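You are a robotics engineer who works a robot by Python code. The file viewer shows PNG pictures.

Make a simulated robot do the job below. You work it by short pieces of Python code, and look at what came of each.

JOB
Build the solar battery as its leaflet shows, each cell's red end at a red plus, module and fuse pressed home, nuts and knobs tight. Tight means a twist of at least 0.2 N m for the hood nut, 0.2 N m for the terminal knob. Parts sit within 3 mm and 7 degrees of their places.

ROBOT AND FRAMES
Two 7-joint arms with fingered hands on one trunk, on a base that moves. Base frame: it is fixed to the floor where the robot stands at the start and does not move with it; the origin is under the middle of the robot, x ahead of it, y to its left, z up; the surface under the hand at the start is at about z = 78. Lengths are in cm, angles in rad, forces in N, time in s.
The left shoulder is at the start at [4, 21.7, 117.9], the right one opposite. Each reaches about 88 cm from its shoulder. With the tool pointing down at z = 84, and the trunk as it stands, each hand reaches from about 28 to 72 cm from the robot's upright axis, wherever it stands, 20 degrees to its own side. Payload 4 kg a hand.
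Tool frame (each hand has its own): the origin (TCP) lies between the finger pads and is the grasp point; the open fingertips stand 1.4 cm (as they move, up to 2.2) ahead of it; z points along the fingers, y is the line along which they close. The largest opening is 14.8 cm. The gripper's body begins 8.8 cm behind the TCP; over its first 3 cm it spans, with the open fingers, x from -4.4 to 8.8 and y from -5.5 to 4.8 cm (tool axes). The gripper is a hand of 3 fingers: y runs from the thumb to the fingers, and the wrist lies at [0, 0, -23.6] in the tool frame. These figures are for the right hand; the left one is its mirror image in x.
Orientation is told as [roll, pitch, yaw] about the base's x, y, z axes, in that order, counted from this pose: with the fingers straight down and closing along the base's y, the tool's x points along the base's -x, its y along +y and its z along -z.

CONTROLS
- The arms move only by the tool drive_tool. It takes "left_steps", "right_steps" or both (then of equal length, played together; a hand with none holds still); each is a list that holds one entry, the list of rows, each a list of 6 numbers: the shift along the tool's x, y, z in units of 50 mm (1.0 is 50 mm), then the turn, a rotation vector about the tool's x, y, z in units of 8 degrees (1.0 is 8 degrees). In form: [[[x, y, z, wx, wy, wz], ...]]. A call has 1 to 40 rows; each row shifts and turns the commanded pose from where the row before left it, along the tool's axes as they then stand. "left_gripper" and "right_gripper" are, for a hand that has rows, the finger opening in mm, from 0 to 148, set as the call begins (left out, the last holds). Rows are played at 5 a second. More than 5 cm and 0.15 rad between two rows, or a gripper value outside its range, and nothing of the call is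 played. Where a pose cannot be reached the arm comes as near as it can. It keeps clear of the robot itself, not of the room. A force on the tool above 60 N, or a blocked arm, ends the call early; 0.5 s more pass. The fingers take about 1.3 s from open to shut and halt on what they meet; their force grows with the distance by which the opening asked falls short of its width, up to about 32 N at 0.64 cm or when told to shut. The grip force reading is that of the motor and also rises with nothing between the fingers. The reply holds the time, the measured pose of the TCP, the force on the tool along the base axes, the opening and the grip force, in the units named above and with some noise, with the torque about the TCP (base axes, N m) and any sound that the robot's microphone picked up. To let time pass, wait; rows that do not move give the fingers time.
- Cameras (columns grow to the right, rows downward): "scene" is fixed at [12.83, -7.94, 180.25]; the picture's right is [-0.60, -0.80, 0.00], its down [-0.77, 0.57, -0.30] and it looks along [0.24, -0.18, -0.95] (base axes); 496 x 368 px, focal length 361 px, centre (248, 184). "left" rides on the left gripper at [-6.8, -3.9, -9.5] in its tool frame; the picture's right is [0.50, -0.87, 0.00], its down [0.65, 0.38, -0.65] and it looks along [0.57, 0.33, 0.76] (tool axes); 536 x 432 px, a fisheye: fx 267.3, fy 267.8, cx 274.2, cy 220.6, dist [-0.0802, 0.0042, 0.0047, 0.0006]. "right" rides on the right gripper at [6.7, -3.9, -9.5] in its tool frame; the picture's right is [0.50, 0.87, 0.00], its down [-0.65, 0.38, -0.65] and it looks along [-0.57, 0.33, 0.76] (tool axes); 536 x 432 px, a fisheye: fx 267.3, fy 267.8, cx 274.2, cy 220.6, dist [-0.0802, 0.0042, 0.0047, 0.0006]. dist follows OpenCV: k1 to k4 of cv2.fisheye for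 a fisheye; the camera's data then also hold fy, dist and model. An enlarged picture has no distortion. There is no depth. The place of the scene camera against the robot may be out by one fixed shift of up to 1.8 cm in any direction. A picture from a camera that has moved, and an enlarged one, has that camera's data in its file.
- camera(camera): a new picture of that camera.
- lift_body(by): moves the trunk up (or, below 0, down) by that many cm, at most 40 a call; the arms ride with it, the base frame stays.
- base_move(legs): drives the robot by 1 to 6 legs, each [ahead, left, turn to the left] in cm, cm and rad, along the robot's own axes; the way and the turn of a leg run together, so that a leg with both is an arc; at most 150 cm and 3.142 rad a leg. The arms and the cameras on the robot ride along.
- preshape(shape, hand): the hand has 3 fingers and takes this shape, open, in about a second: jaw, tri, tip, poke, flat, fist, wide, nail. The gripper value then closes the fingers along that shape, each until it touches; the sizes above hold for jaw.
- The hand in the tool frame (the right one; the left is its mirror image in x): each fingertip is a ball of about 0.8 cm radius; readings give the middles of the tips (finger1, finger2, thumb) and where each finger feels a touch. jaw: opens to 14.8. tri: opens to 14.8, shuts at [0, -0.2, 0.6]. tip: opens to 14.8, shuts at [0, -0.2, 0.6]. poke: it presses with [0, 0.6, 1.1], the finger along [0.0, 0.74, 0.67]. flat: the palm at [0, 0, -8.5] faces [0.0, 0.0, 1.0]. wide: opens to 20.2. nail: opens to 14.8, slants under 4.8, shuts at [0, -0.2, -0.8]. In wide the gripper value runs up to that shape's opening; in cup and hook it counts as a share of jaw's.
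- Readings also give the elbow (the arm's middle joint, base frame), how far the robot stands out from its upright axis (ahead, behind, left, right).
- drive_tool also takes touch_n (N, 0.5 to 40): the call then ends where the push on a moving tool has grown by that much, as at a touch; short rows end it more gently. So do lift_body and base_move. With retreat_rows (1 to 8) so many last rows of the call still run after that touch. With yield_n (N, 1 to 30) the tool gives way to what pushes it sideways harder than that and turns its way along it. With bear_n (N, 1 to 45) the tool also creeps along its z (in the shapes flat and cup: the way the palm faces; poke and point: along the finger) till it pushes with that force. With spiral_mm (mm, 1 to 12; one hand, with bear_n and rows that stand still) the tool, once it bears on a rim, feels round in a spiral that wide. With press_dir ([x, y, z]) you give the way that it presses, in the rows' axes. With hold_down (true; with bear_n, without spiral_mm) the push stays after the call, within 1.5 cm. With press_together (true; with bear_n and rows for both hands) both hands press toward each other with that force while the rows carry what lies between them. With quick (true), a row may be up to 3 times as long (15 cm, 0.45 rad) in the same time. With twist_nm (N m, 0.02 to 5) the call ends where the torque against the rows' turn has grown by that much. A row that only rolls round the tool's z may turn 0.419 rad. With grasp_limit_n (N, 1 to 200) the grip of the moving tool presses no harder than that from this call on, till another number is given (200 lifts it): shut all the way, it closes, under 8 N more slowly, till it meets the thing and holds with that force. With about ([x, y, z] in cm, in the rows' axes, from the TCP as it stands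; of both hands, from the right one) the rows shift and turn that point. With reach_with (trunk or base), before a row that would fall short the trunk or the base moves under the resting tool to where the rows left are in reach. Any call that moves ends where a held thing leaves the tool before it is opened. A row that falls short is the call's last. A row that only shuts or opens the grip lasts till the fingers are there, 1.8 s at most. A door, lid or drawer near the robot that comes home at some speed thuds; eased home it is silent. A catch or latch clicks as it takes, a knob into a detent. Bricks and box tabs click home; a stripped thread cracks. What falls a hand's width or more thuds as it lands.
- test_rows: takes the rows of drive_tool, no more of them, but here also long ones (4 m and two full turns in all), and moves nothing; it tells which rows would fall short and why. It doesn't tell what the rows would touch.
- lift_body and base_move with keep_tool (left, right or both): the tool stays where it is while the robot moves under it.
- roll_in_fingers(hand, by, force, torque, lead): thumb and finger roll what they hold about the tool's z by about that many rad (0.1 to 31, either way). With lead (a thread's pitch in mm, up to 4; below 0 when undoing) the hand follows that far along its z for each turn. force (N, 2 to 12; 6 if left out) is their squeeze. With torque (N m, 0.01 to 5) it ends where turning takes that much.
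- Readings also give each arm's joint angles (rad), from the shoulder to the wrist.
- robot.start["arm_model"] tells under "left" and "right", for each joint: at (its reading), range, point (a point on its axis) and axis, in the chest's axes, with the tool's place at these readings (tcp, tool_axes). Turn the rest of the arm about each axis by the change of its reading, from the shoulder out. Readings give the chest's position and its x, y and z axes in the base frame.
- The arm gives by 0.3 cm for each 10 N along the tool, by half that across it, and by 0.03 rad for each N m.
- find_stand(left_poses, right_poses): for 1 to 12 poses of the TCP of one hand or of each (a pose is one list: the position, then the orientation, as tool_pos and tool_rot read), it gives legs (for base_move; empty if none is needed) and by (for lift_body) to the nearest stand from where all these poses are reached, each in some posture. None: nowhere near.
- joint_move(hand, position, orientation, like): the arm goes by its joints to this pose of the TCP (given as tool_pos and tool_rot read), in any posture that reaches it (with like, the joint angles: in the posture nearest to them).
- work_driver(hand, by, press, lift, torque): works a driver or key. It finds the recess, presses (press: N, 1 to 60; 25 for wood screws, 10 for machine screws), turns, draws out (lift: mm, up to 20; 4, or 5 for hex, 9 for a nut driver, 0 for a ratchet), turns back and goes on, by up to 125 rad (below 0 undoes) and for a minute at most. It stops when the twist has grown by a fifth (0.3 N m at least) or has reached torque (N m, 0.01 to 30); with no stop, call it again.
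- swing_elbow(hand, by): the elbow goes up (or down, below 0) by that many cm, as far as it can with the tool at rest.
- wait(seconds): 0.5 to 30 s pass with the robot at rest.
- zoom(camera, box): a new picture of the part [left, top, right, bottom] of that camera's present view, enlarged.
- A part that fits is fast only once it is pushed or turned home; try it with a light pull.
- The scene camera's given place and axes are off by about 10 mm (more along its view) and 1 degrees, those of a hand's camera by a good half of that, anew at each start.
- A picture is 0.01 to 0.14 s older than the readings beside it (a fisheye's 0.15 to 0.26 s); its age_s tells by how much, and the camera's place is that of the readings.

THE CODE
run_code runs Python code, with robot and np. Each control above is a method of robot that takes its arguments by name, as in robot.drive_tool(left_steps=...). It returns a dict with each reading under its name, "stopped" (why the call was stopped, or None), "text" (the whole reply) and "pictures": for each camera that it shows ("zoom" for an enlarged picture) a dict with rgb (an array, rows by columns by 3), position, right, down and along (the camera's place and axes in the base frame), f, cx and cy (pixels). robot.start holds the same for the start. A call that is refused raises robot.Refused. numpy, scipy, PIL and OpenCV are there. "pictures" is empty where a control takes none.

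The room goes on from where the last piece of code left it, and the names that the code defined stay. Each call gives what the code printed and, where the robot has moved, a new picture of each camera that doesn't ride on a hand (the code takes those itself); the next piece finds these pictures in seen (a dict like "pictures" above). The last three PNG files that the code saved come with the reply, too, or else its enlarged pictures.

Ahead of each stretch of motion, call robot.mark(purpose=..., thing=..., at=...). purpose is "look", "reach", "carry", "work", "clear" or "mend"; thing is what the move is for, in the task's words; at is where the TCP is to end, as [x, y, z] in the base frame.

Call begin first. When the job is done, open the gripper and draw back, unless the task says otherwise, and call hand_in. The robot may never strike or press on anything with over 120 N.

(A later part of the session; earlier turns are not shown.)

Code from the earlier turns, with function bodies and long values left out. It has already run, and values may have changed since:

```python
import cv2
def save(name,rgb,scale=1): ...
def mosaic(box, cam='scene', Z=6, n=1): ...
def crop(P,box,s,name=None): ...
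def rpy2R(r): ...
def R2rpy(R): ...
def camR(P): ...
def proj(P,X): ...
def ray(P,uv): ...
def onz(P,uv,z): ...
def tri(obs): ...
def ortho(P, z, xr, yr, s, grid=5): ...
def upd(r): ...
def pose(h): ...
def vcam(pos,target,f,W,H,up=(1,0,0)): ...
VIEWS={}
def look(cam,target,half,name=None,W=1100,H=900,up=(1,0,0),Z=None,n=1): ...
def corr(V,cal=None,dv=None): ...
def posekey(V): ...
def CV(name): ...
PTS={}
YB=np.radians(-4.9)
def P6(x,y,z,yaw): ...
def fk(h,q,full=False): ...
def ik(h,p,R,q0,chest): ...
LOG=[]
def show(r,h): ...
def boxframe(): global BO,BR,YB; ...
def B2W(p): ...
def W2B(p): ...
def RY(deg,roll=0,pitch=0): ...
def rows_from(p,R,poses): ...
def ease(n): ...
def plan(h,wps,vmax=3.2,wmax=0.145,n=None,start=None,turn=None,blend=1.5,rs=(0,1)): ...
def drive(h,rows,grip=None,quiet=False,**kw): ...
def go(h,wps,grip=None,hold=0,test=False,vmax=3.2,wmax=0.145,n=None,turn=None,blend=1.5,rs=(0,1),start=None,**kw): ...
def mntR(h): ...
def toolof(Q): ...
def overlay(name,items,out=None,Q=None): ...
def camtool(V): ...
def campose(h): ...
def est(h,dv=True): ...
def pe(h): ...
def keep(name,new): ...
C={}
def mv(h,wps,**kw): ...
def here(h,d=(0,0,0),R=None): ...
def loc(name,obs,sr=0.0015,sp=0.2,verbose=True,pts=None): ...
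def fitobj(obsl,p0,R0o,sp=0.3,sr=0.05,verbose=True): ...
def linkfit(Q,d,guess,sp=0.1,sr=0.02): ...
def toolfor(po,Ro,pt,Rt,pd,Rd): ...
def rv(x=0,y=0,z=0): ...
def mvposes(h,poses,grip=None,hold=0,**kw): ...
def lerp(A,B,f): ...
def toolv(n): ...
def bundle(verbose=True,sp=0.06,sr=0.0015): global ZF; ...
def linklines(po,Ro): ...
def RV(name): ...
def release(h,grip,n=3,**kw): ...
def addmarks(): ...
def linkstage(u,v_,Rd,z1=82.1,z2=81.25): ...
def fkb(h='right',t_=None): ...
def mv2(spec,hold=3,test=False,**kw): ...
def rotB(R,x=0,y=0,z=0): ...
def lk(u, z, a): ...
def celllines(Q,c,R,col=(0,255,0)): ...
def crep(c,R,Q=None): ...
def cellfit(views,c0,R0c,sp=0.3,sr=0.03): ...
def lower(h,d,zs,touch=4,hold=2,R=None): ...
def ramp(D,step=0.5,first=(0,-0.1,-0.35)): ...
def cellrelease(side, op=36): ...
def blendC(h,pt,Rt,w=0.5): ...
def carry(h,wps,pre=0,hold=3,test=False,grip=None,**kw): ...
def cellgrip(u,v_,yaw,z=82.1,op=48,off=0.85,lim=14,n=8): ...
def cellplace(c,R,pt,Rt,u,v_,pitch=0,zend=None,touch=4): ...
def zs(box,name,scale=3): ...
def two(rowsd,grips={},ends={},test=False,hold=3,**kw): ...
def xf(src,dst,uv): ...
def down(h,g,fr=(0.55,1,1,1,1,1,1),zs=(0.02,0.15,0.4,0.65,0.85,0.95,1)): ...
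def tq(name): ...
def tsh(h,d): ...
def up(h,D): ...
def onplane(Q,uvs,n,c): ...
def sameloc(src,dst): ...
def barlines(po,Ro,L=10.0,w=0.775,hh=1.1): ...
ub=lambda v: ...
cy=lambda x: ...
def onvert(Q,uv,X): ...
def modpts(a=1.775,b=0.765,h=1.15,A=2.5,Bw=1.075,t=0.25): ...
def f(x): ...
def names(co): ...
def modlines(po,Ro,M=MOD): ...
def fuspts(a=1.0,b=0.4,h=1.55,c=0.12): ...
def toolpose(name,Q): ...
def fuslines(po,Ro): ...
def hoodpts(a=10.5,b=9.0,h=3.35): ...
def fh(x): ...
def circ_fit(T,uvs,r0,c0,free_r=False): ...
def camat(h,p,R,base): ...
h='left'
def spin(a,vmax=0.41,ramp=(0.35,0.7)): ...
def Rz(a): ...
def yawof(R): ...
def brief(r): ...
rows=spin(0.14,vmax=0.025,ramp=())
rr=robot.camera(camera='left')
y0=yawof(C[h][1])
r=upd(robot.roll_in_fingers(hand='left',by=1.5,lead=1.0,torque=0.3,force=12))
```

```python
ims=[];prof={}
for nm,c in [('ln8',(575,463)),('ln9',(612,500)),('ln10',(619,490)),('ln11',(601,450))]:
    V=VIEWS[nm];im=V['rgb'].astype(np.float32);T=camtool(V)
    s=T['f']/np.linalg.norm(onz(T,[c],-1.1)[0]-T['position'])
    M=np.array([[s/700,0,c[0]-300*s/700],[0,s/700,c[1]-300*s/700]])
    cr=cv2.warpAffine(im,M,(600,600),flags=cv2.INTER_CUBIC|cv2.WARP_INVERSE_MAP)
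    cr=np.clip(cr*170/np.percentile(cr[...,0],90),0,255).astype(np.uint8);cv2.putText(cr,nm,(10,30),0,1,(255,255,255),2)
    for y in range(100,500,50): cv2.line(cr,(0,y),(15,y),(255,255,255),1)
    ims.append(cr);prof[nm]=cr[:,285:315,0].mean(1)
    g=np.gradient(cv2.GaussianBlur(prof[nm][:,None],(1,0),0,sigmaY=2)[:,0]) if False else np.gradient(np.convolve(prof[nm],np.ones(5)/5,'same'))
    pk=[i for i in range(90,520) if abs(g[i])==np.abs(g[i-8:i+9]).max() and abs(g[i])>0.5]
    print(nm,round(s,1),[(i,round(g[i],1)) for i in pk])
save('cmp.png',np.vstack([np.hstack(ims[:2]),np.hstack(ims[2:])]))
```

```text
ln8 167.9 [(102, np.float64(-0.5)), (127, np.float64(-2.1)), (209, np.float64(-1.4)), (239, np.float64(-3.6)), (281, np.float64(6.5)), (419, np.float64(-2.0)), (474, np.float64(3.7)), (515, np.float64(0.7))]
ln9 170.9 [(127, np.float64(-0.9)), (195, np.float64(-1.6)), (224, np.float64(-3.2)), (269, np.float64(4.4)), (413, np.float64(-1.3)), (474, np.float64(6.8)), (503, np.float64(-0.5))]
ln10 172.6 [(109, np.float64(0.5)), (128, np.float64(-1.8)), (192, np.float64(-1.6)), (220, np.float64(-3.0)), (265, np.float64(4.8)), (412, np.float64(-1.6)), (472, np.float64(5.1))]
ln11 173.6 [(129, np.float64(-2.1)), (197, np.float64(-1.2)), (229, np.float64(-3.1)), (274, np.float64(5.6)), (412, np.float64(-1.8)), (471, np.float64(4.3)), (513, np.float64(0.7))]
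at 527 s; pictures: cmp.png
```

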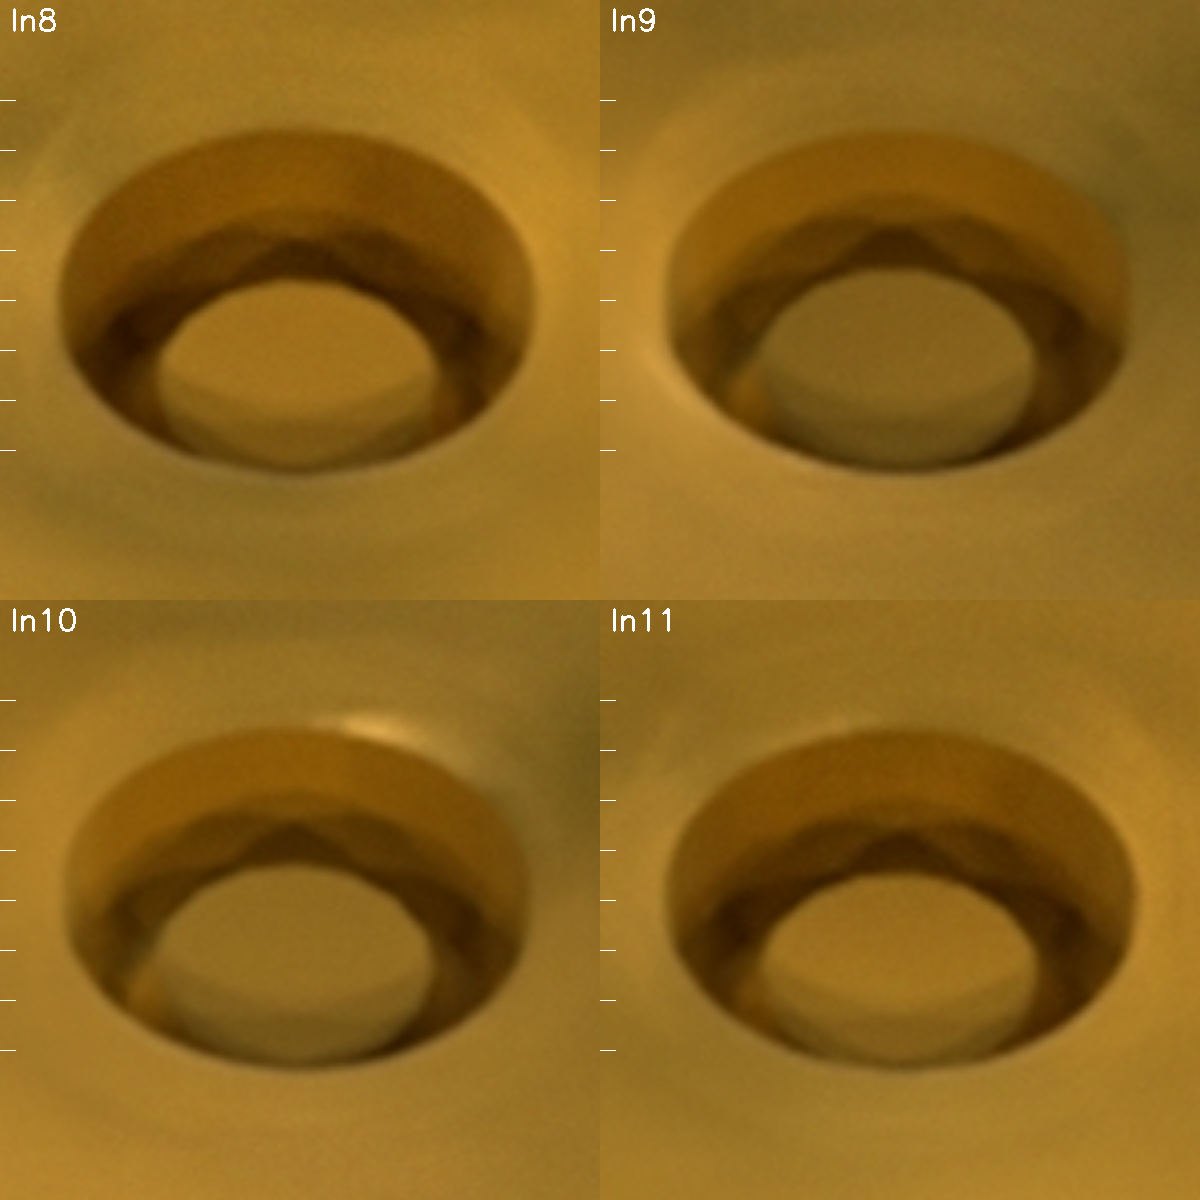

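```python
T=camtool(VIEWS['ln11']);c,res=circ_fit(T,[(384,458),(820,456),(603,614),(602,297)],1.265,[0,0,-1.0]);print(c,res)
g=(C[h][0]+C[h][1]@[c[0]-0.08,c[1]+0.13,0]+[0,0,-(c[2]+1.17)],RY(yawof(C[h][1])))
print(W2B(g[0]))
r=mvposes(h,[g],hold=1,touch_n=4)
r=mvposes(h,[C[h]]*5,grip=0,grasp_limit_n=30)
y0=yawof(C[h][1])
r=two({h:spin(0.4,vmax=0.05,ramp=())},ends={h:(C[h][0],C[h][1]@Rz(0.4))},hold=0,twist_nm=0.33)
brief(r);print('turned',y0-yawof(C[h][1]))
V=look('left',PTS['gFL']+[0,0,0.0],3.2,'ln12',W=1100,H=1000,up=(0,0,1))
```

```text
[ 0.038 -0.172 -1.051] [-0.002 -0.002  0.002  0.002]
[-9.223  6.979 85.408]
t=527.3 left pos [54.96, -13.39, 85.44] rot [   0.11   -0.11 -103.99] F [0.2, 0.1, -1.6] T [0.0, -0.01, 0.03] open 3.16 grip 0.2 stopped: None
   C [-9.22  6.98 85.41] meas [-9.25  6.97 85.31] rpy [  0.06  -0.13 -99.27] tips [[-1.92, 1.04, -0.75], [2.06, 1.13, -0.86], [0.05, -2.43, -0.91]]
t=529.1 left pos [55.08, -13.51, 85.31] rot [   0.06   -0.17 -104.16] F [0.4, 1.6, -0.2] T [0.02, 0.02, -0.08] open 2.16 grip 30.5 stopped: None
   >> left_mean force: [-0.19, 0.64, -0.12]
   >> left_touch: [[-1.17, 0.59, -0.97], [0.99, 0.64, -1.0], [-0.13, -1.41, -0.89]]
   >> right_mean force: [-0.03, -0.03, 0.11]
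   C [-9.22  6.98 85.41] meas [-9.2   7.   85.26] rpy [  0.01  -0.19 -99.45] tips [[-1.55, 0.81, -1.07], [1.37, 0.9, -1.03], [0.06, -1.74, -0.91]]
t=531.5 left pos [54.89, -13.69, 85.3] rot [   0.29   -0.29 -126.74] F [-2.3, 0.5, -0.1] T [0.06, 0.06, 0.24] open 2.07 grip 30.0 stopped: None
   C [-9.22  6.98 85.41] meas [-9.05  6.96 85.17] rpy [   0.23   -0.28 -121.97] tips [[-1.16, 1.15, -1.04], [1.74, 0.49, -1.05], [0.06, -1.74, -0.91]] q [1.726, 0.086, -2.11, 1.482, -1.691, 1.248, -2.836]
   >> left_touch: [[-0.88, 0.85, -1.07], [1.2, 0.3, -1.02], [0.06, -1.36, -0.84]]
time_s: 531.5
left_tool_pos: [54.89, -13.69, 85.3]
left_tool_rot: [0.005, -0.005, -2.212]
left_force: [-2.3, 0.5, -0.1]
left_wrist_torque: [0.06, 0.06, 0.24]
left_opening: 2.07
left_finger_force: 30.0
left_fingertips: [[-1.16, 1.15, -1.04], [1.74, 0.49, -1.05], [0.06, -1.74, -0.91]]
left_touch: [[-0.88, 0.85, -1.07], [1.2, 0.3, -1.02], [0.06, -1.36, -0.84]]
left_joint angles: [1.726, 0.086, -2.11, 1.482, -1.691, 1.248, -2.836]
left joints allow a turn about the tool's z of: [0.0, -6.283]
turned 22.918311805232904
at 532 s; pictures: scene, ln12.png
```

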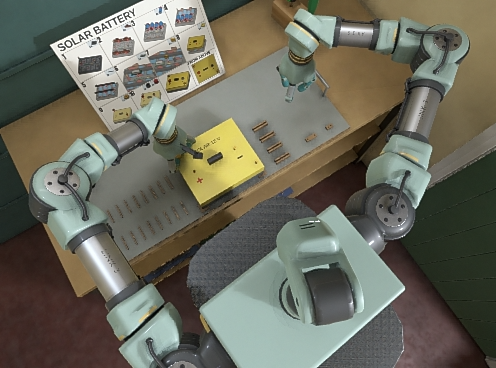

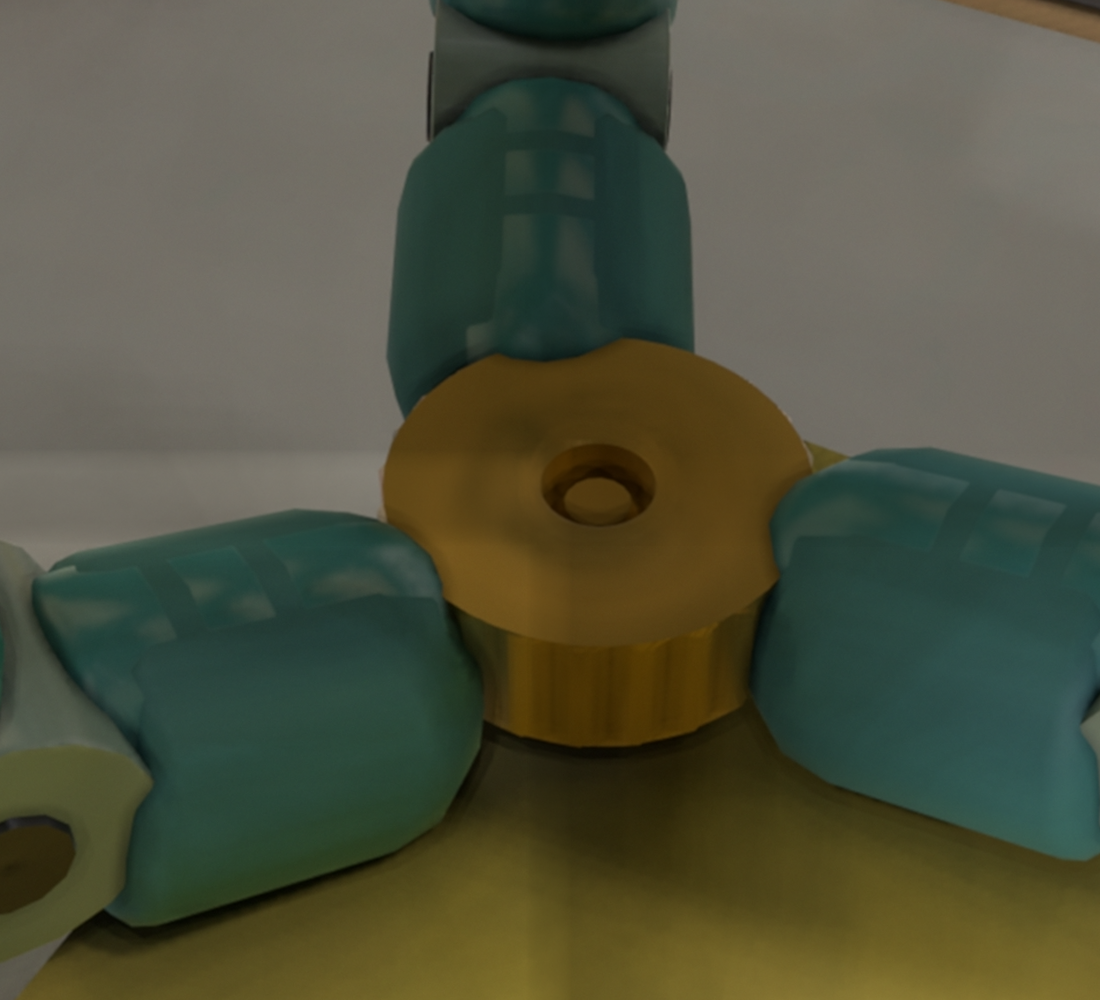

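```python
g=(B2W([-31.3,20.1,85.0]),RY(60))
p0=C[h][0]
rows=[[0]*6]*3+plan(h,[p0+[0,0,3.2],B2W([-14,10,89]),B2W([-27,18,87.5]),g],start=C[h],turn=np.radians(60-yawof(C[h][1])),rs=(0.05,1),blend=2.0)
two({h:rows},test=True)
robot.mark(purpose='reach',thing='hood nut',at=B2W([-31.03,20.0,80.55]).tolist())
r=two({h:rows},grips={h:40},ends={h:g},hold=0)
r=upd(robot.preshape(shape='tip',hand='left'));brief(r)
V=look('left',PTS['nutB'],7.0,'lB1',W=1100,H=900,up=(0,0,1))
V=look('scene',PTS['gFL'],4,'sA1',W=900,H=800,up=tuple(BR@[0,1,0]))
V=look('left',PTS['gFL']-[0,0,0.5],3.0,'lA1',W=900,H=600,up=(0,0,1))
```

```text
32 every row is in reach
left fingertips at the last pose, as now bent (base frame): [[69.6, 9.0, 85.9], [68.5, 6.3, 85.9], [71.3, 6.4, 85.8]]
t=540.6 left pos [69.87, 7.4, 84.94] rot [ 0.    0.34 54.83] F [0.4, 0.6, -0.3] T [0.01, 0.0, -0.04] open 3.92 grip 0.1 stopped: None
   C [-31.3  20.1  85. ] meas [-31.21  20.12  84.9 ] rpy [ 0.02  0.37 59.6 ] tips [[-2.42, 1.46, -0.79], [2.43, 1.37, -0.82], [0.0, -2.74, -0.76]] q [1.599, 0.281, -2.094, 0.81, -1.588, 1.447, -0.585]
time_s: 541.5
left_tool_pos: [69.8, 7.48, 84.89]
left_tool_rot: [0.0, 0.006, 0.957]
left_force: [0.3, 0.3, 0.0]
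left_wrist_torque: [-0.02, 0.0, -0.02]
left_opening: 14.31
left_finger_force: 0.1
left_fingertips: [[-6.99, 4.07, 0.58], [7.11, 4.1, 0.54], [-0.03, -8.09, 0.56]]
left_joint angles: [1.597, 0.281, -2.094, 0.81, -1.588, 1.445, -0.585]
at 542 s; pictures: scene, lB1.png, sA1.png, lA1.png
```

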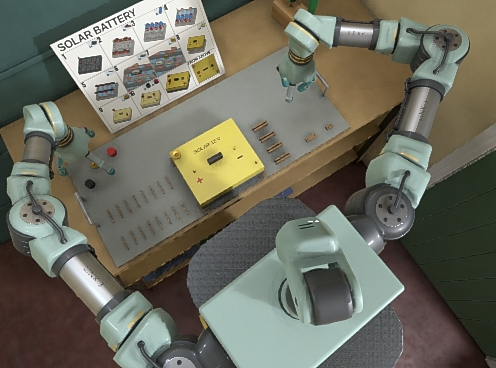

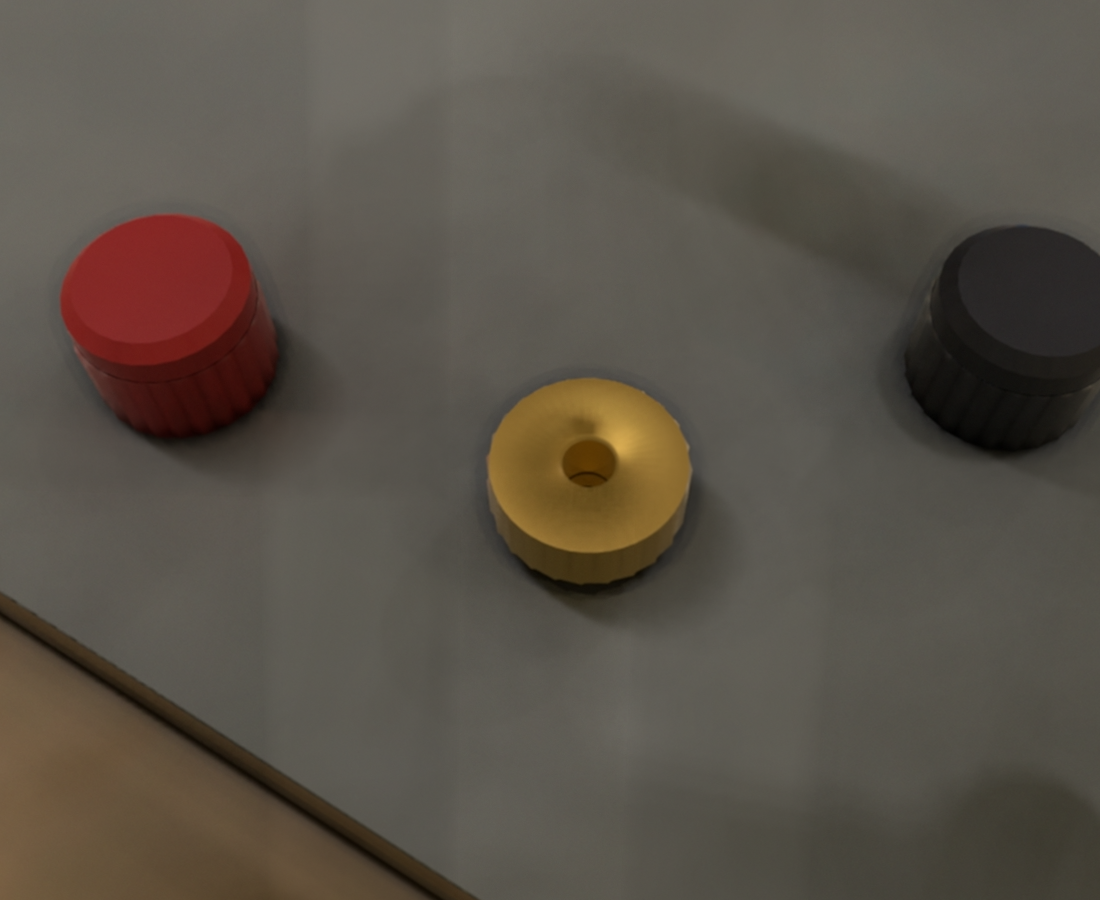

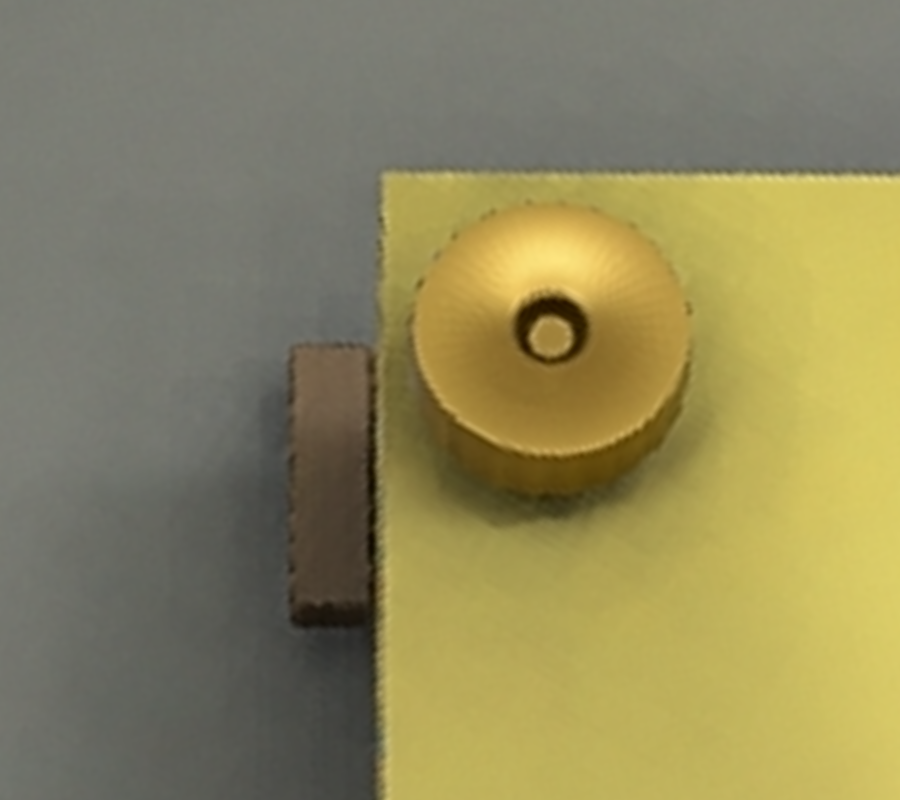

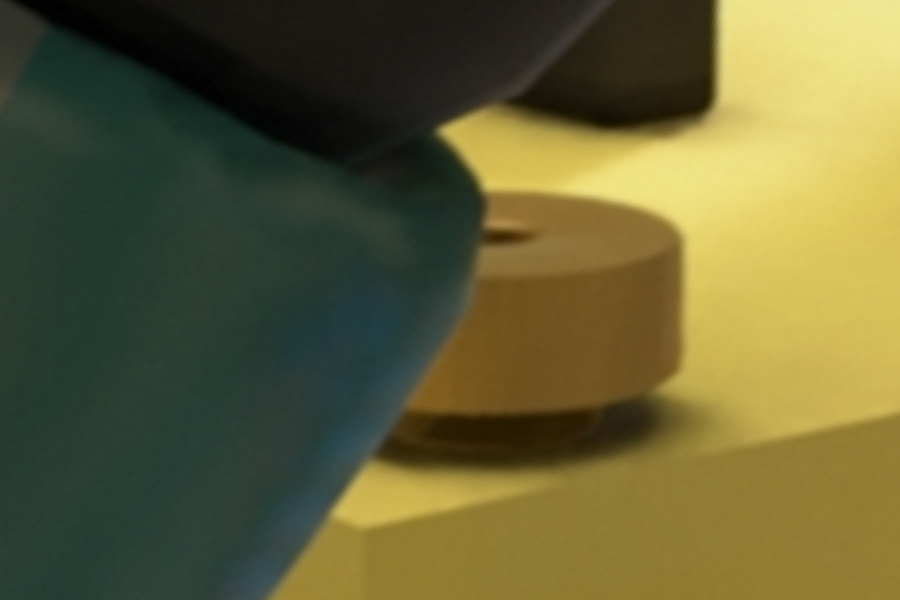

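```python
T=camtool(VIEWS['lB1']);c,res=circ_fit(T,[(488,466),(691,464),(589,378),(589,552)],1.265,[0,0,4.5]);print(c,res)
Q=loc('lB1',{'nutB':(589,462)})
for nm,uv in [('red',(153,278)),('blk',(1037,291))]:
    for z in (80.85,81.0,81.1): print(nm,z,W2B(onz(Q,[uv],z)[0]))
print(W2B(est(h)[0]))
for k in ['gNR','blk','red']:
    for yaw in (200,170,140,-100,-130,-160):
        rows=plan('left',[C['left'][0]+[0,0,5],PTS[k]+[0,0,4],(PTS[k]+[0,0,0.5],RY(yaw))],start=C['left'],turn=np.radians(yaw-60))
        t=robot.test_rows(left_steps=[rows[:40]])['text'];print(k,yaw,len(rows),t[:170].split('\n')[0])
```

```text
[-0.025 -0.167  4.742] [ 0.012  0.012 -0.012 -0.013]
loc lB1 d [-0.144 -0.154  0.107] [-0.008  0.009  0.002] res {'nutB': [-0.1, -0.3]} 
  tool box [-31.16  19.93  85.09] rpy [ 0.05  0.35 59.52]
red 80.85 [-24.836  20.896  80.85 ]
red 81.0 [-24.947  20.964  81.   ]
red 81.1 [-25.021  21.01   81.1  ]
blk 80.85 [-34.93   15.066  80.85 ]
blk 81.0 [-34.929  15.199  81.   ]
blk 81.1 [-34.928  15.288  81.1  ]
[-31.332  20.07   84.955]
gNR 200 21 every row is in reach
gNR 170 21 every row is in reach
gNR 140 21 every row is in reach
gNR -100 23 every row is in reach
gNR -130 26 every row is in reach
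gNR -160 30 every row is in reach
blk 200 20 every row is in reach
blk 170 19 every row is in reach
blk 140 19 every row is in reach
blk -100 23 every row is in reach
blk -130 26 every row is in reach
blk -160 30 left hand would fall short: row 27, 28, 29 (row 27: joint 7 at its end (1 is at the shoulder); short by 0.6 cm and 0.07 rad; another posture of the arm reaches the last p
red 200 20 every row is in reach
red 170 17 every row is in reach
red 140 16 every row is in reach
red -100 23 every row is in reach
red -130 26 every row is in reach
red -160 30 left hand would fall short: row 28, 29 (row 28: joint 7 at its end (1 is at the shoulder); short by 1.3 cm and 0.122 rad; another posture of the arm reaches the last pose
at 542 s; pictures: scene
```

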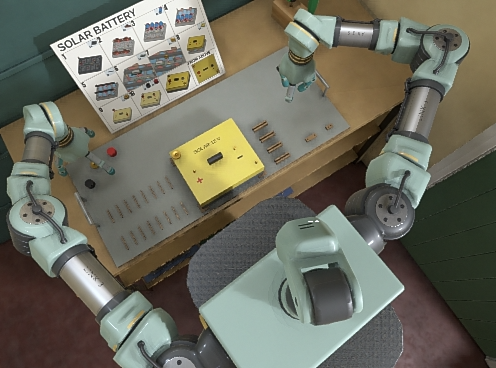

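```python
e=est(h,dv=False)
g=(0.5*(C[h][0]+e[0])+C[h][1]@[-0.1,-0.04,0],RY(60));g[0][2]=80.62
rows=down(h,g,fr=(0.2,0.5,0.8,1,1,1,1,1,1,1),zs=(0.02,0.06,0.13,0.22,0.35,0.55,0.73,0.87,0.96,1))
r=two({h:rows},grips={h:38},ends={h:g},hold=2,touch_n=4)
brief(r)
V=look('left',PTS['nutB'],3.6,'lB2',W=1100,H=900,up=(0,0,1))
T=camtool(V)
overlay('lB2',[('ball',t,0.8) for t in V['tips']]+[('line',[[0.08+1.265*np.cos(a),-0.13+1.265*np.sin(a),0.4] for a in np.linspace(0,6.29,60)])],out='lB2',Q=T)
```

```text
t=546.5 left pos [69.94, 7.32, 80.55] rot [ 0.    0.34 54.83] F [-0.5, 0.6, 0.4] T [0.01, -0.04, 0.02] open 3.88 grip 0.0 stopped: None
   C [-31.38  20.17  80.62] meas [-31.22  20.23  80.49] rpy [-0.04  0.41 59.61] tips [[-2.26, 1.39, 0.61], [2.34, 1.38, 0.43], [0.07, -2.63, 0.58]] q [1.504, 0.241, -2.084, 0.702, -1.583, 1.4, -0.618]
   >> left_mean force: [-0.08, -0.06, -0.1]
   >> right_mean force: [-0.04, 0.14, 0.21]
time_s: 546.5
left_tool_pos: [69.94, 7.32, 80.55]
left_tool_rot: [0.0, 0.006, 0.957]
left_force: [-0.5, 0.6, 0.4]
left_mean force: [-0.08, -0.06, -0.1]
left_wrist_torque: [0.01, -0.04, 0.02]
left_opening: 3.88
left_finger_force: 0.0
left_fingertips: [[-2.26, 1.39, 0.61], [2.34, 1.38, 0.43], [0.07, -2.63, 0.58]]
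left_joint angles: [1.504, 0.241, -2.084, 0.702, -1.583, 1.4, -0.618]
left joints allow a turn about the tool's z of: [2.269, -3.665]
at 546 s; pictures: scene, lB2.png
```

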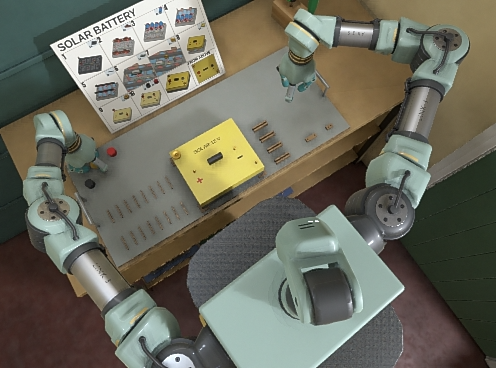

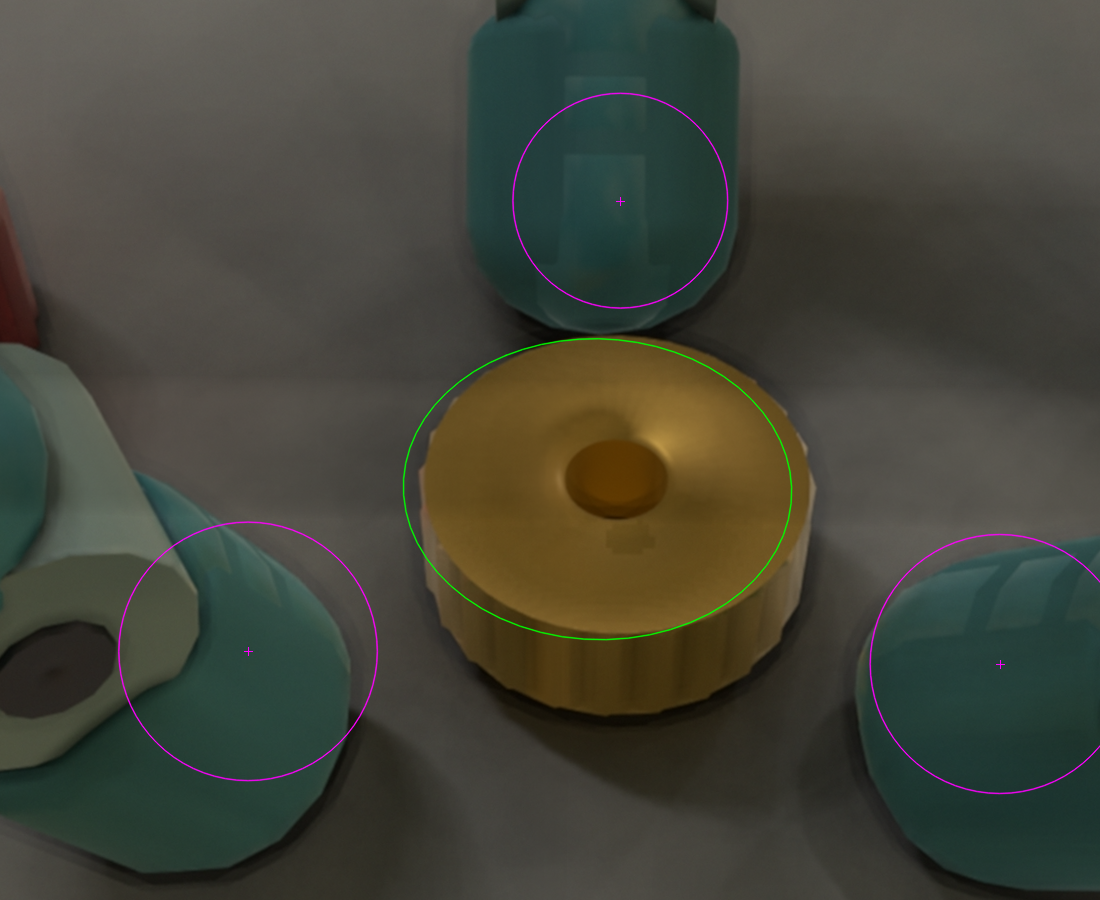

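```python
c,res=circ_fit(T,[(425,482),(808,485),(615,335),(616,632)],1.265,[0,0,0.4]);print(c,res)
g=tsh(h,(0,0,float(np.clip(c[2]-0.28,0,0.25))))
r=mvposes(h,[g],hold=1,touch_n=2.5)
r=mvposes(h,[C[h]]*4,grip=0,grasp_limit_n=10)
brief(r)
V=look('left',PTS['nutB'],3.6,'lB3',W=1100,H=900,up=(0,0,1))
```

```text
[0.127 0.044 0.497] [-0.002 -0.002  0.002  0.002]
t=547.5 left pos [69.99, 7.3, 80.52] rot [ 0.11  0.29 54.95] F [-0.4, 1.1, 2.0] T [0.04, 0.01, 0.0] open 3.88 grip 0.1 stopped: stopped in row 2 (left hand): the force on the tool changed by as much as was asked; the commanded pose now lies on the row's line, as far along as the tool got
   >> left_touch: [[-2.43, 1.06, 1.49], -, -]
   C [-31.2   20.27  80.46] meas [-31.2   20.27  80.46] rpy [ 0.06  0.32 59.69] tips [[-2.26, 1.39, 0.61], [2.34, 1.38, 0.43], [0.07, -2.63, 0.58]]
t=549.2 left pos [70.02, 7.33, 80.46] rot [-0.06  0.46 54.77] F [-0.4, 0.1, 0.1] T [0.01, -0.01, 0.01] open 2.12 grip 9.8 stopped: None
   >> left_mean force: [-0.22, 0.87, 2.06]
   >> left_touch: [[-1.08, 0.67, 0.46], [1.1, 0.62, 0.6], [0.0, -1.16, 0.53]]
   >> right_mean force: [0.11, 0.02, 0.13]
   C [-31.2   20.27  80.46] meas [-31.13  20.3   80.41] rpy [-0.07  0.44 59.55] tips [[-1.73, 0.98, 0.49], [1.53, 0.93, 0.6], [-0.03, -1.74, 0.45]]
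time_s: 549.2
left_tool_pos: [70.02, 7.33, 80.46]
left_tool_rot: [-0.001, 0.008, 0.956]
left_force: [-0.4, 0.1, 0.1]
left_mean force: [-0.22, 0.87, 2.06]
left_wrist_torque: [0.01, -0.01, 0.01]
left_opening: 2.12
left_finger_force: 9.8
left_fingertips: [[-1.73, 0.98, 0.49], [1.53, 0.93, 0.6], [-0.03, -1.74, 0.45]]
left_touch: [[-1.08, 0.67, 0.46], [1.1, 0.62, 0.6], [0.0, -1.16, 0.53]]
left_joint angles: [1.501, 0.239, -2.084, 0.695, -1.583, 1.401, -0.621]
left joints allow a turn about the tool's z of: [2.269, -3.665]
at 549 s; pictures: scene, lB3.png
```

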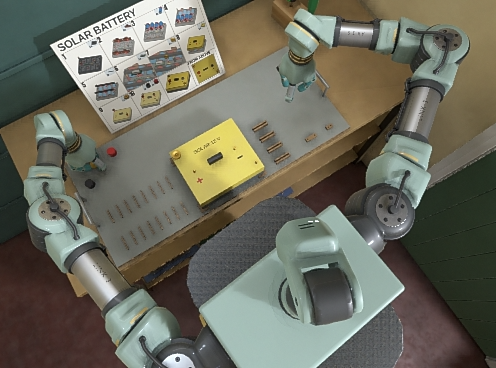

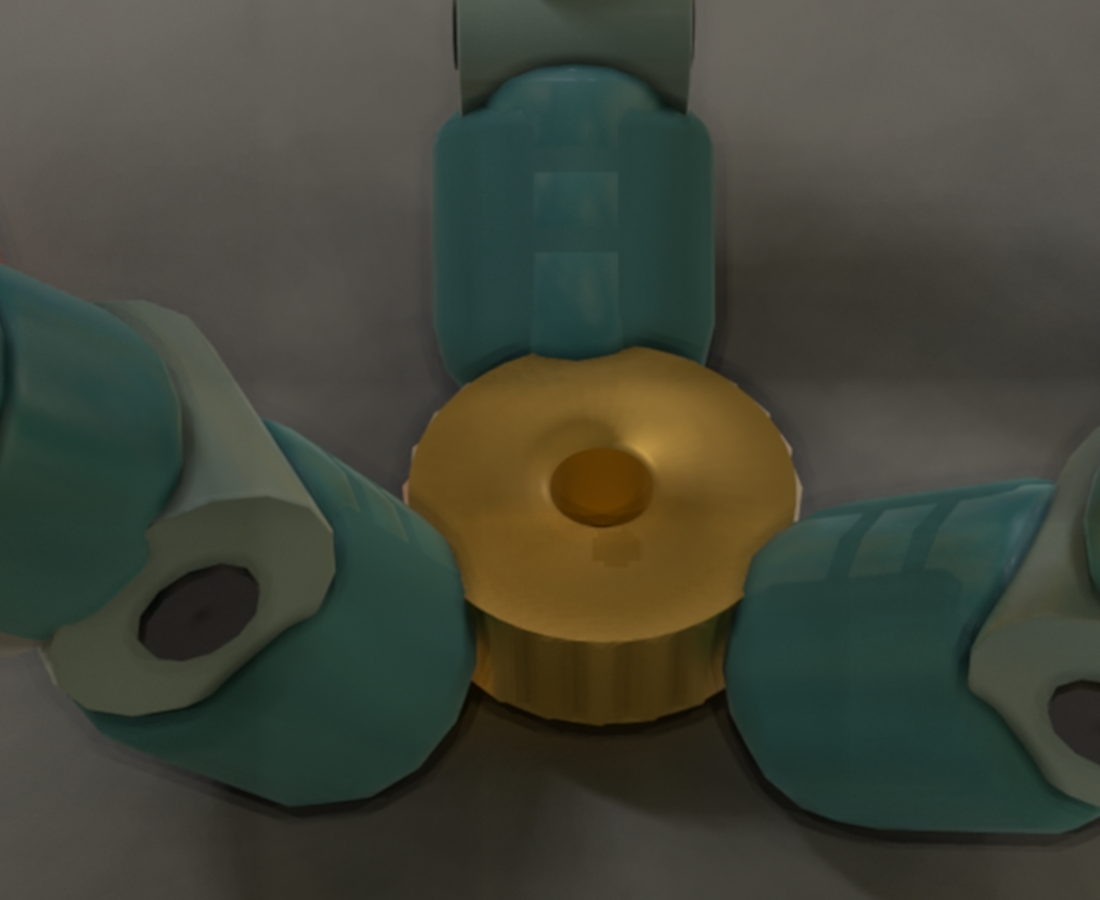

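```python
T=camtool(VIEWS['lB3']);c,res=circ_fit(T,[(409,492),(796,490),(603,641),(480,375),(730,375)],1.265,[0,0,0.4]);print(c,res,onz(T,[(602,486)],c[2]))
robot.mark(purpose='carry',thing='hood nut',at=(PTS['gNR']+[0,0,0.7]).tolist())
r=mvposes(h,[here(h,(0,0,z)) for z in (0.25,0.7,1.2)],hold=1)
V=look('left',PTS['nutB']+[0,0,1.2],3.6,'lB4',W=1100,H=900,up=(0,0,1))
```

```text
[-0.041  0.036  0.322] [ 0.006 -0.016  0.004 -0.014  0.019] [[-0.075  0.001  0.322]]
t=550.1 left pos [69.89, 7.34, 81.79] rot [-0.06  0.4  54.77] F [0.1, 0.5, -1.3] T [0.0, 0.01, -0.02] open 2.12 grip 9.7 stopped: None
   >> left_touch: [[-1.2, 0.7, 0.44], [1.19, 0.48, 0.65], [0.0, -1.19, 0.5]]
   C [-31.2   20.27  81.66] meas [-31.17  20.31  81.68] rpy [-0.06  0.38 59.57] tips [[-1.73, 0.98, 0.49], [1.53, 0.93, 0.6], [-0.03, -1.74, 0.45]]
at 550 s; pictures: scene, lB4.png
```

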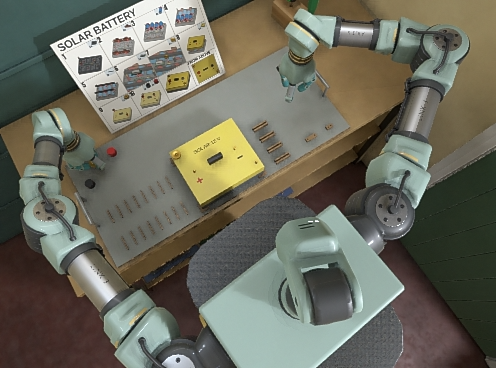

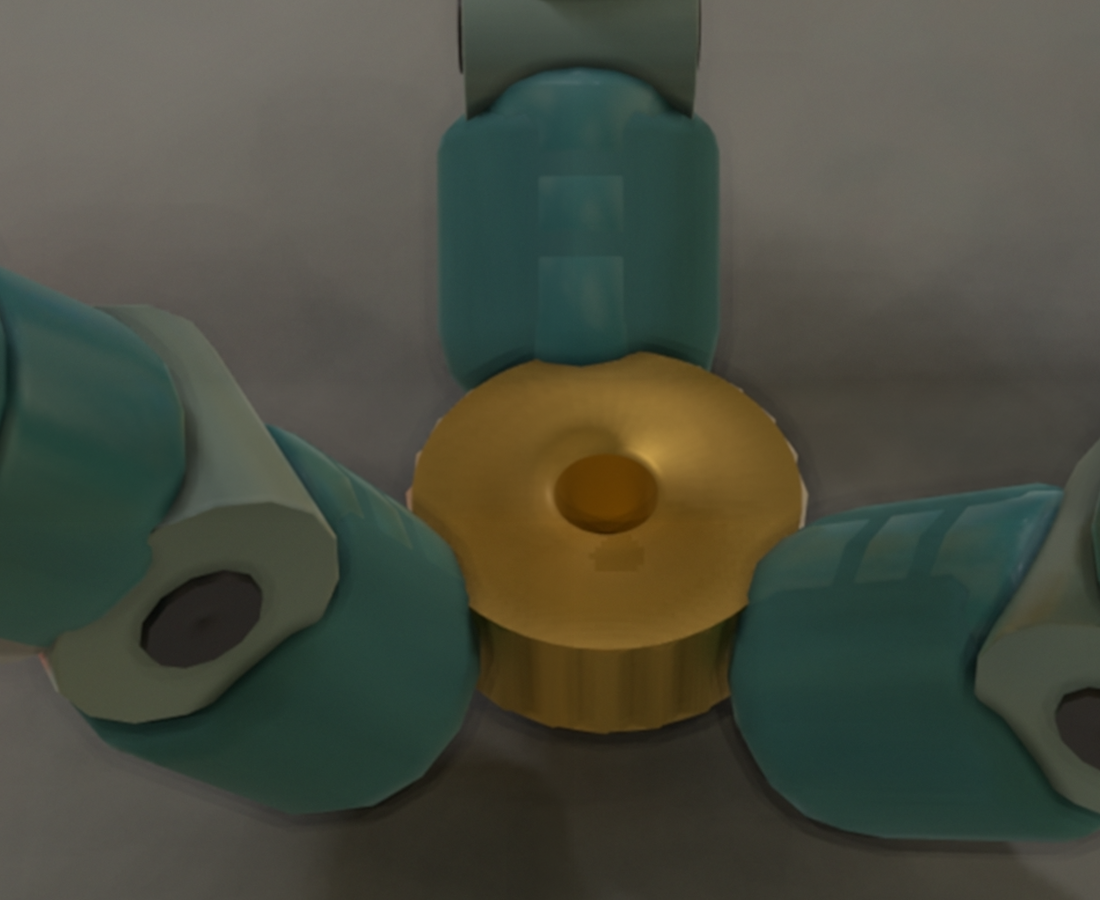

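```python
g=(PTS['gNR']+[0,0,3.05],RY(195))
p0=C[h][0]
rows=plan(h,[p0+[0,0,3.5],B2W([-21,13.3,90.2]),B2W([3,-3,90.3]),g],start=C[h],turn=np.radians(135),rs=(0.05,1),blend=3.0,vmax=3.0)
two({h:rows},test=True)
r=two({h:rows},ends={h:g})
print([l for l in r['text'].split('\n') if 'allow' in l])
V=look('left',PTS['gNR']+[0,0,0.7],3.6,'lB5',W=1100,H=1000,up=(0,0,1))
V=look('left',B2W([7,-7,85.5]),13,'lB5w',W=1200,H=1000,up=(0,0,1))
overlay('lB5w',[('pt',PTS[k],k) for k in ['gFL','red','blk','gNR']],out='lB5w')
V=look('right',PTS['gNR']+[0,0,0.7],5,'rB5',W=1000,H=800,up=(0,0,1))
```

```text
24 every row is in reach
left fingertips at the last pose, as now bent (base frame): [[38.0, -31.8, 89.1], [41.2, -31.1, 89.0], [39.2, -28.9, 89.1]]
t=555.7 left pos [39.43, -30.52, 89.54] rot [   0.23    0.   -169.77] F [-0.3, -0.2, -0.9] T [0.02, 0.01, -0.04] open 2.05 grip 10.0 stopped: None
   C [ 9.11 -6.85 89.52] meas [ 9.06 -7.1  89.47] rpy [   0.23    0.05 -165.03] tips [[-1.68, 0.85, 0.49], [1.53, 0.93, 0.6], [-0.03, -1.74, 0.45]] q [1.524, -0.243, -1.672, 1.592, -2.178, 1.78, 3.03]
   >> left_mean force: [0.03, 0.05, -0.53]
   >> left_touch: [[-1.24, 0.75, 0.56], [1.13, 0.52, 0.63], [-0.04, -1.21, 0.41]]
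   >> right_mean force: [0.41, -0.02, 0.11]
["left joints allow a turn about the tool's z of: [6.109, -0.349]"]
at 556 s; pictures: scene, lB5.png, lB5w.png, rB5.png
```

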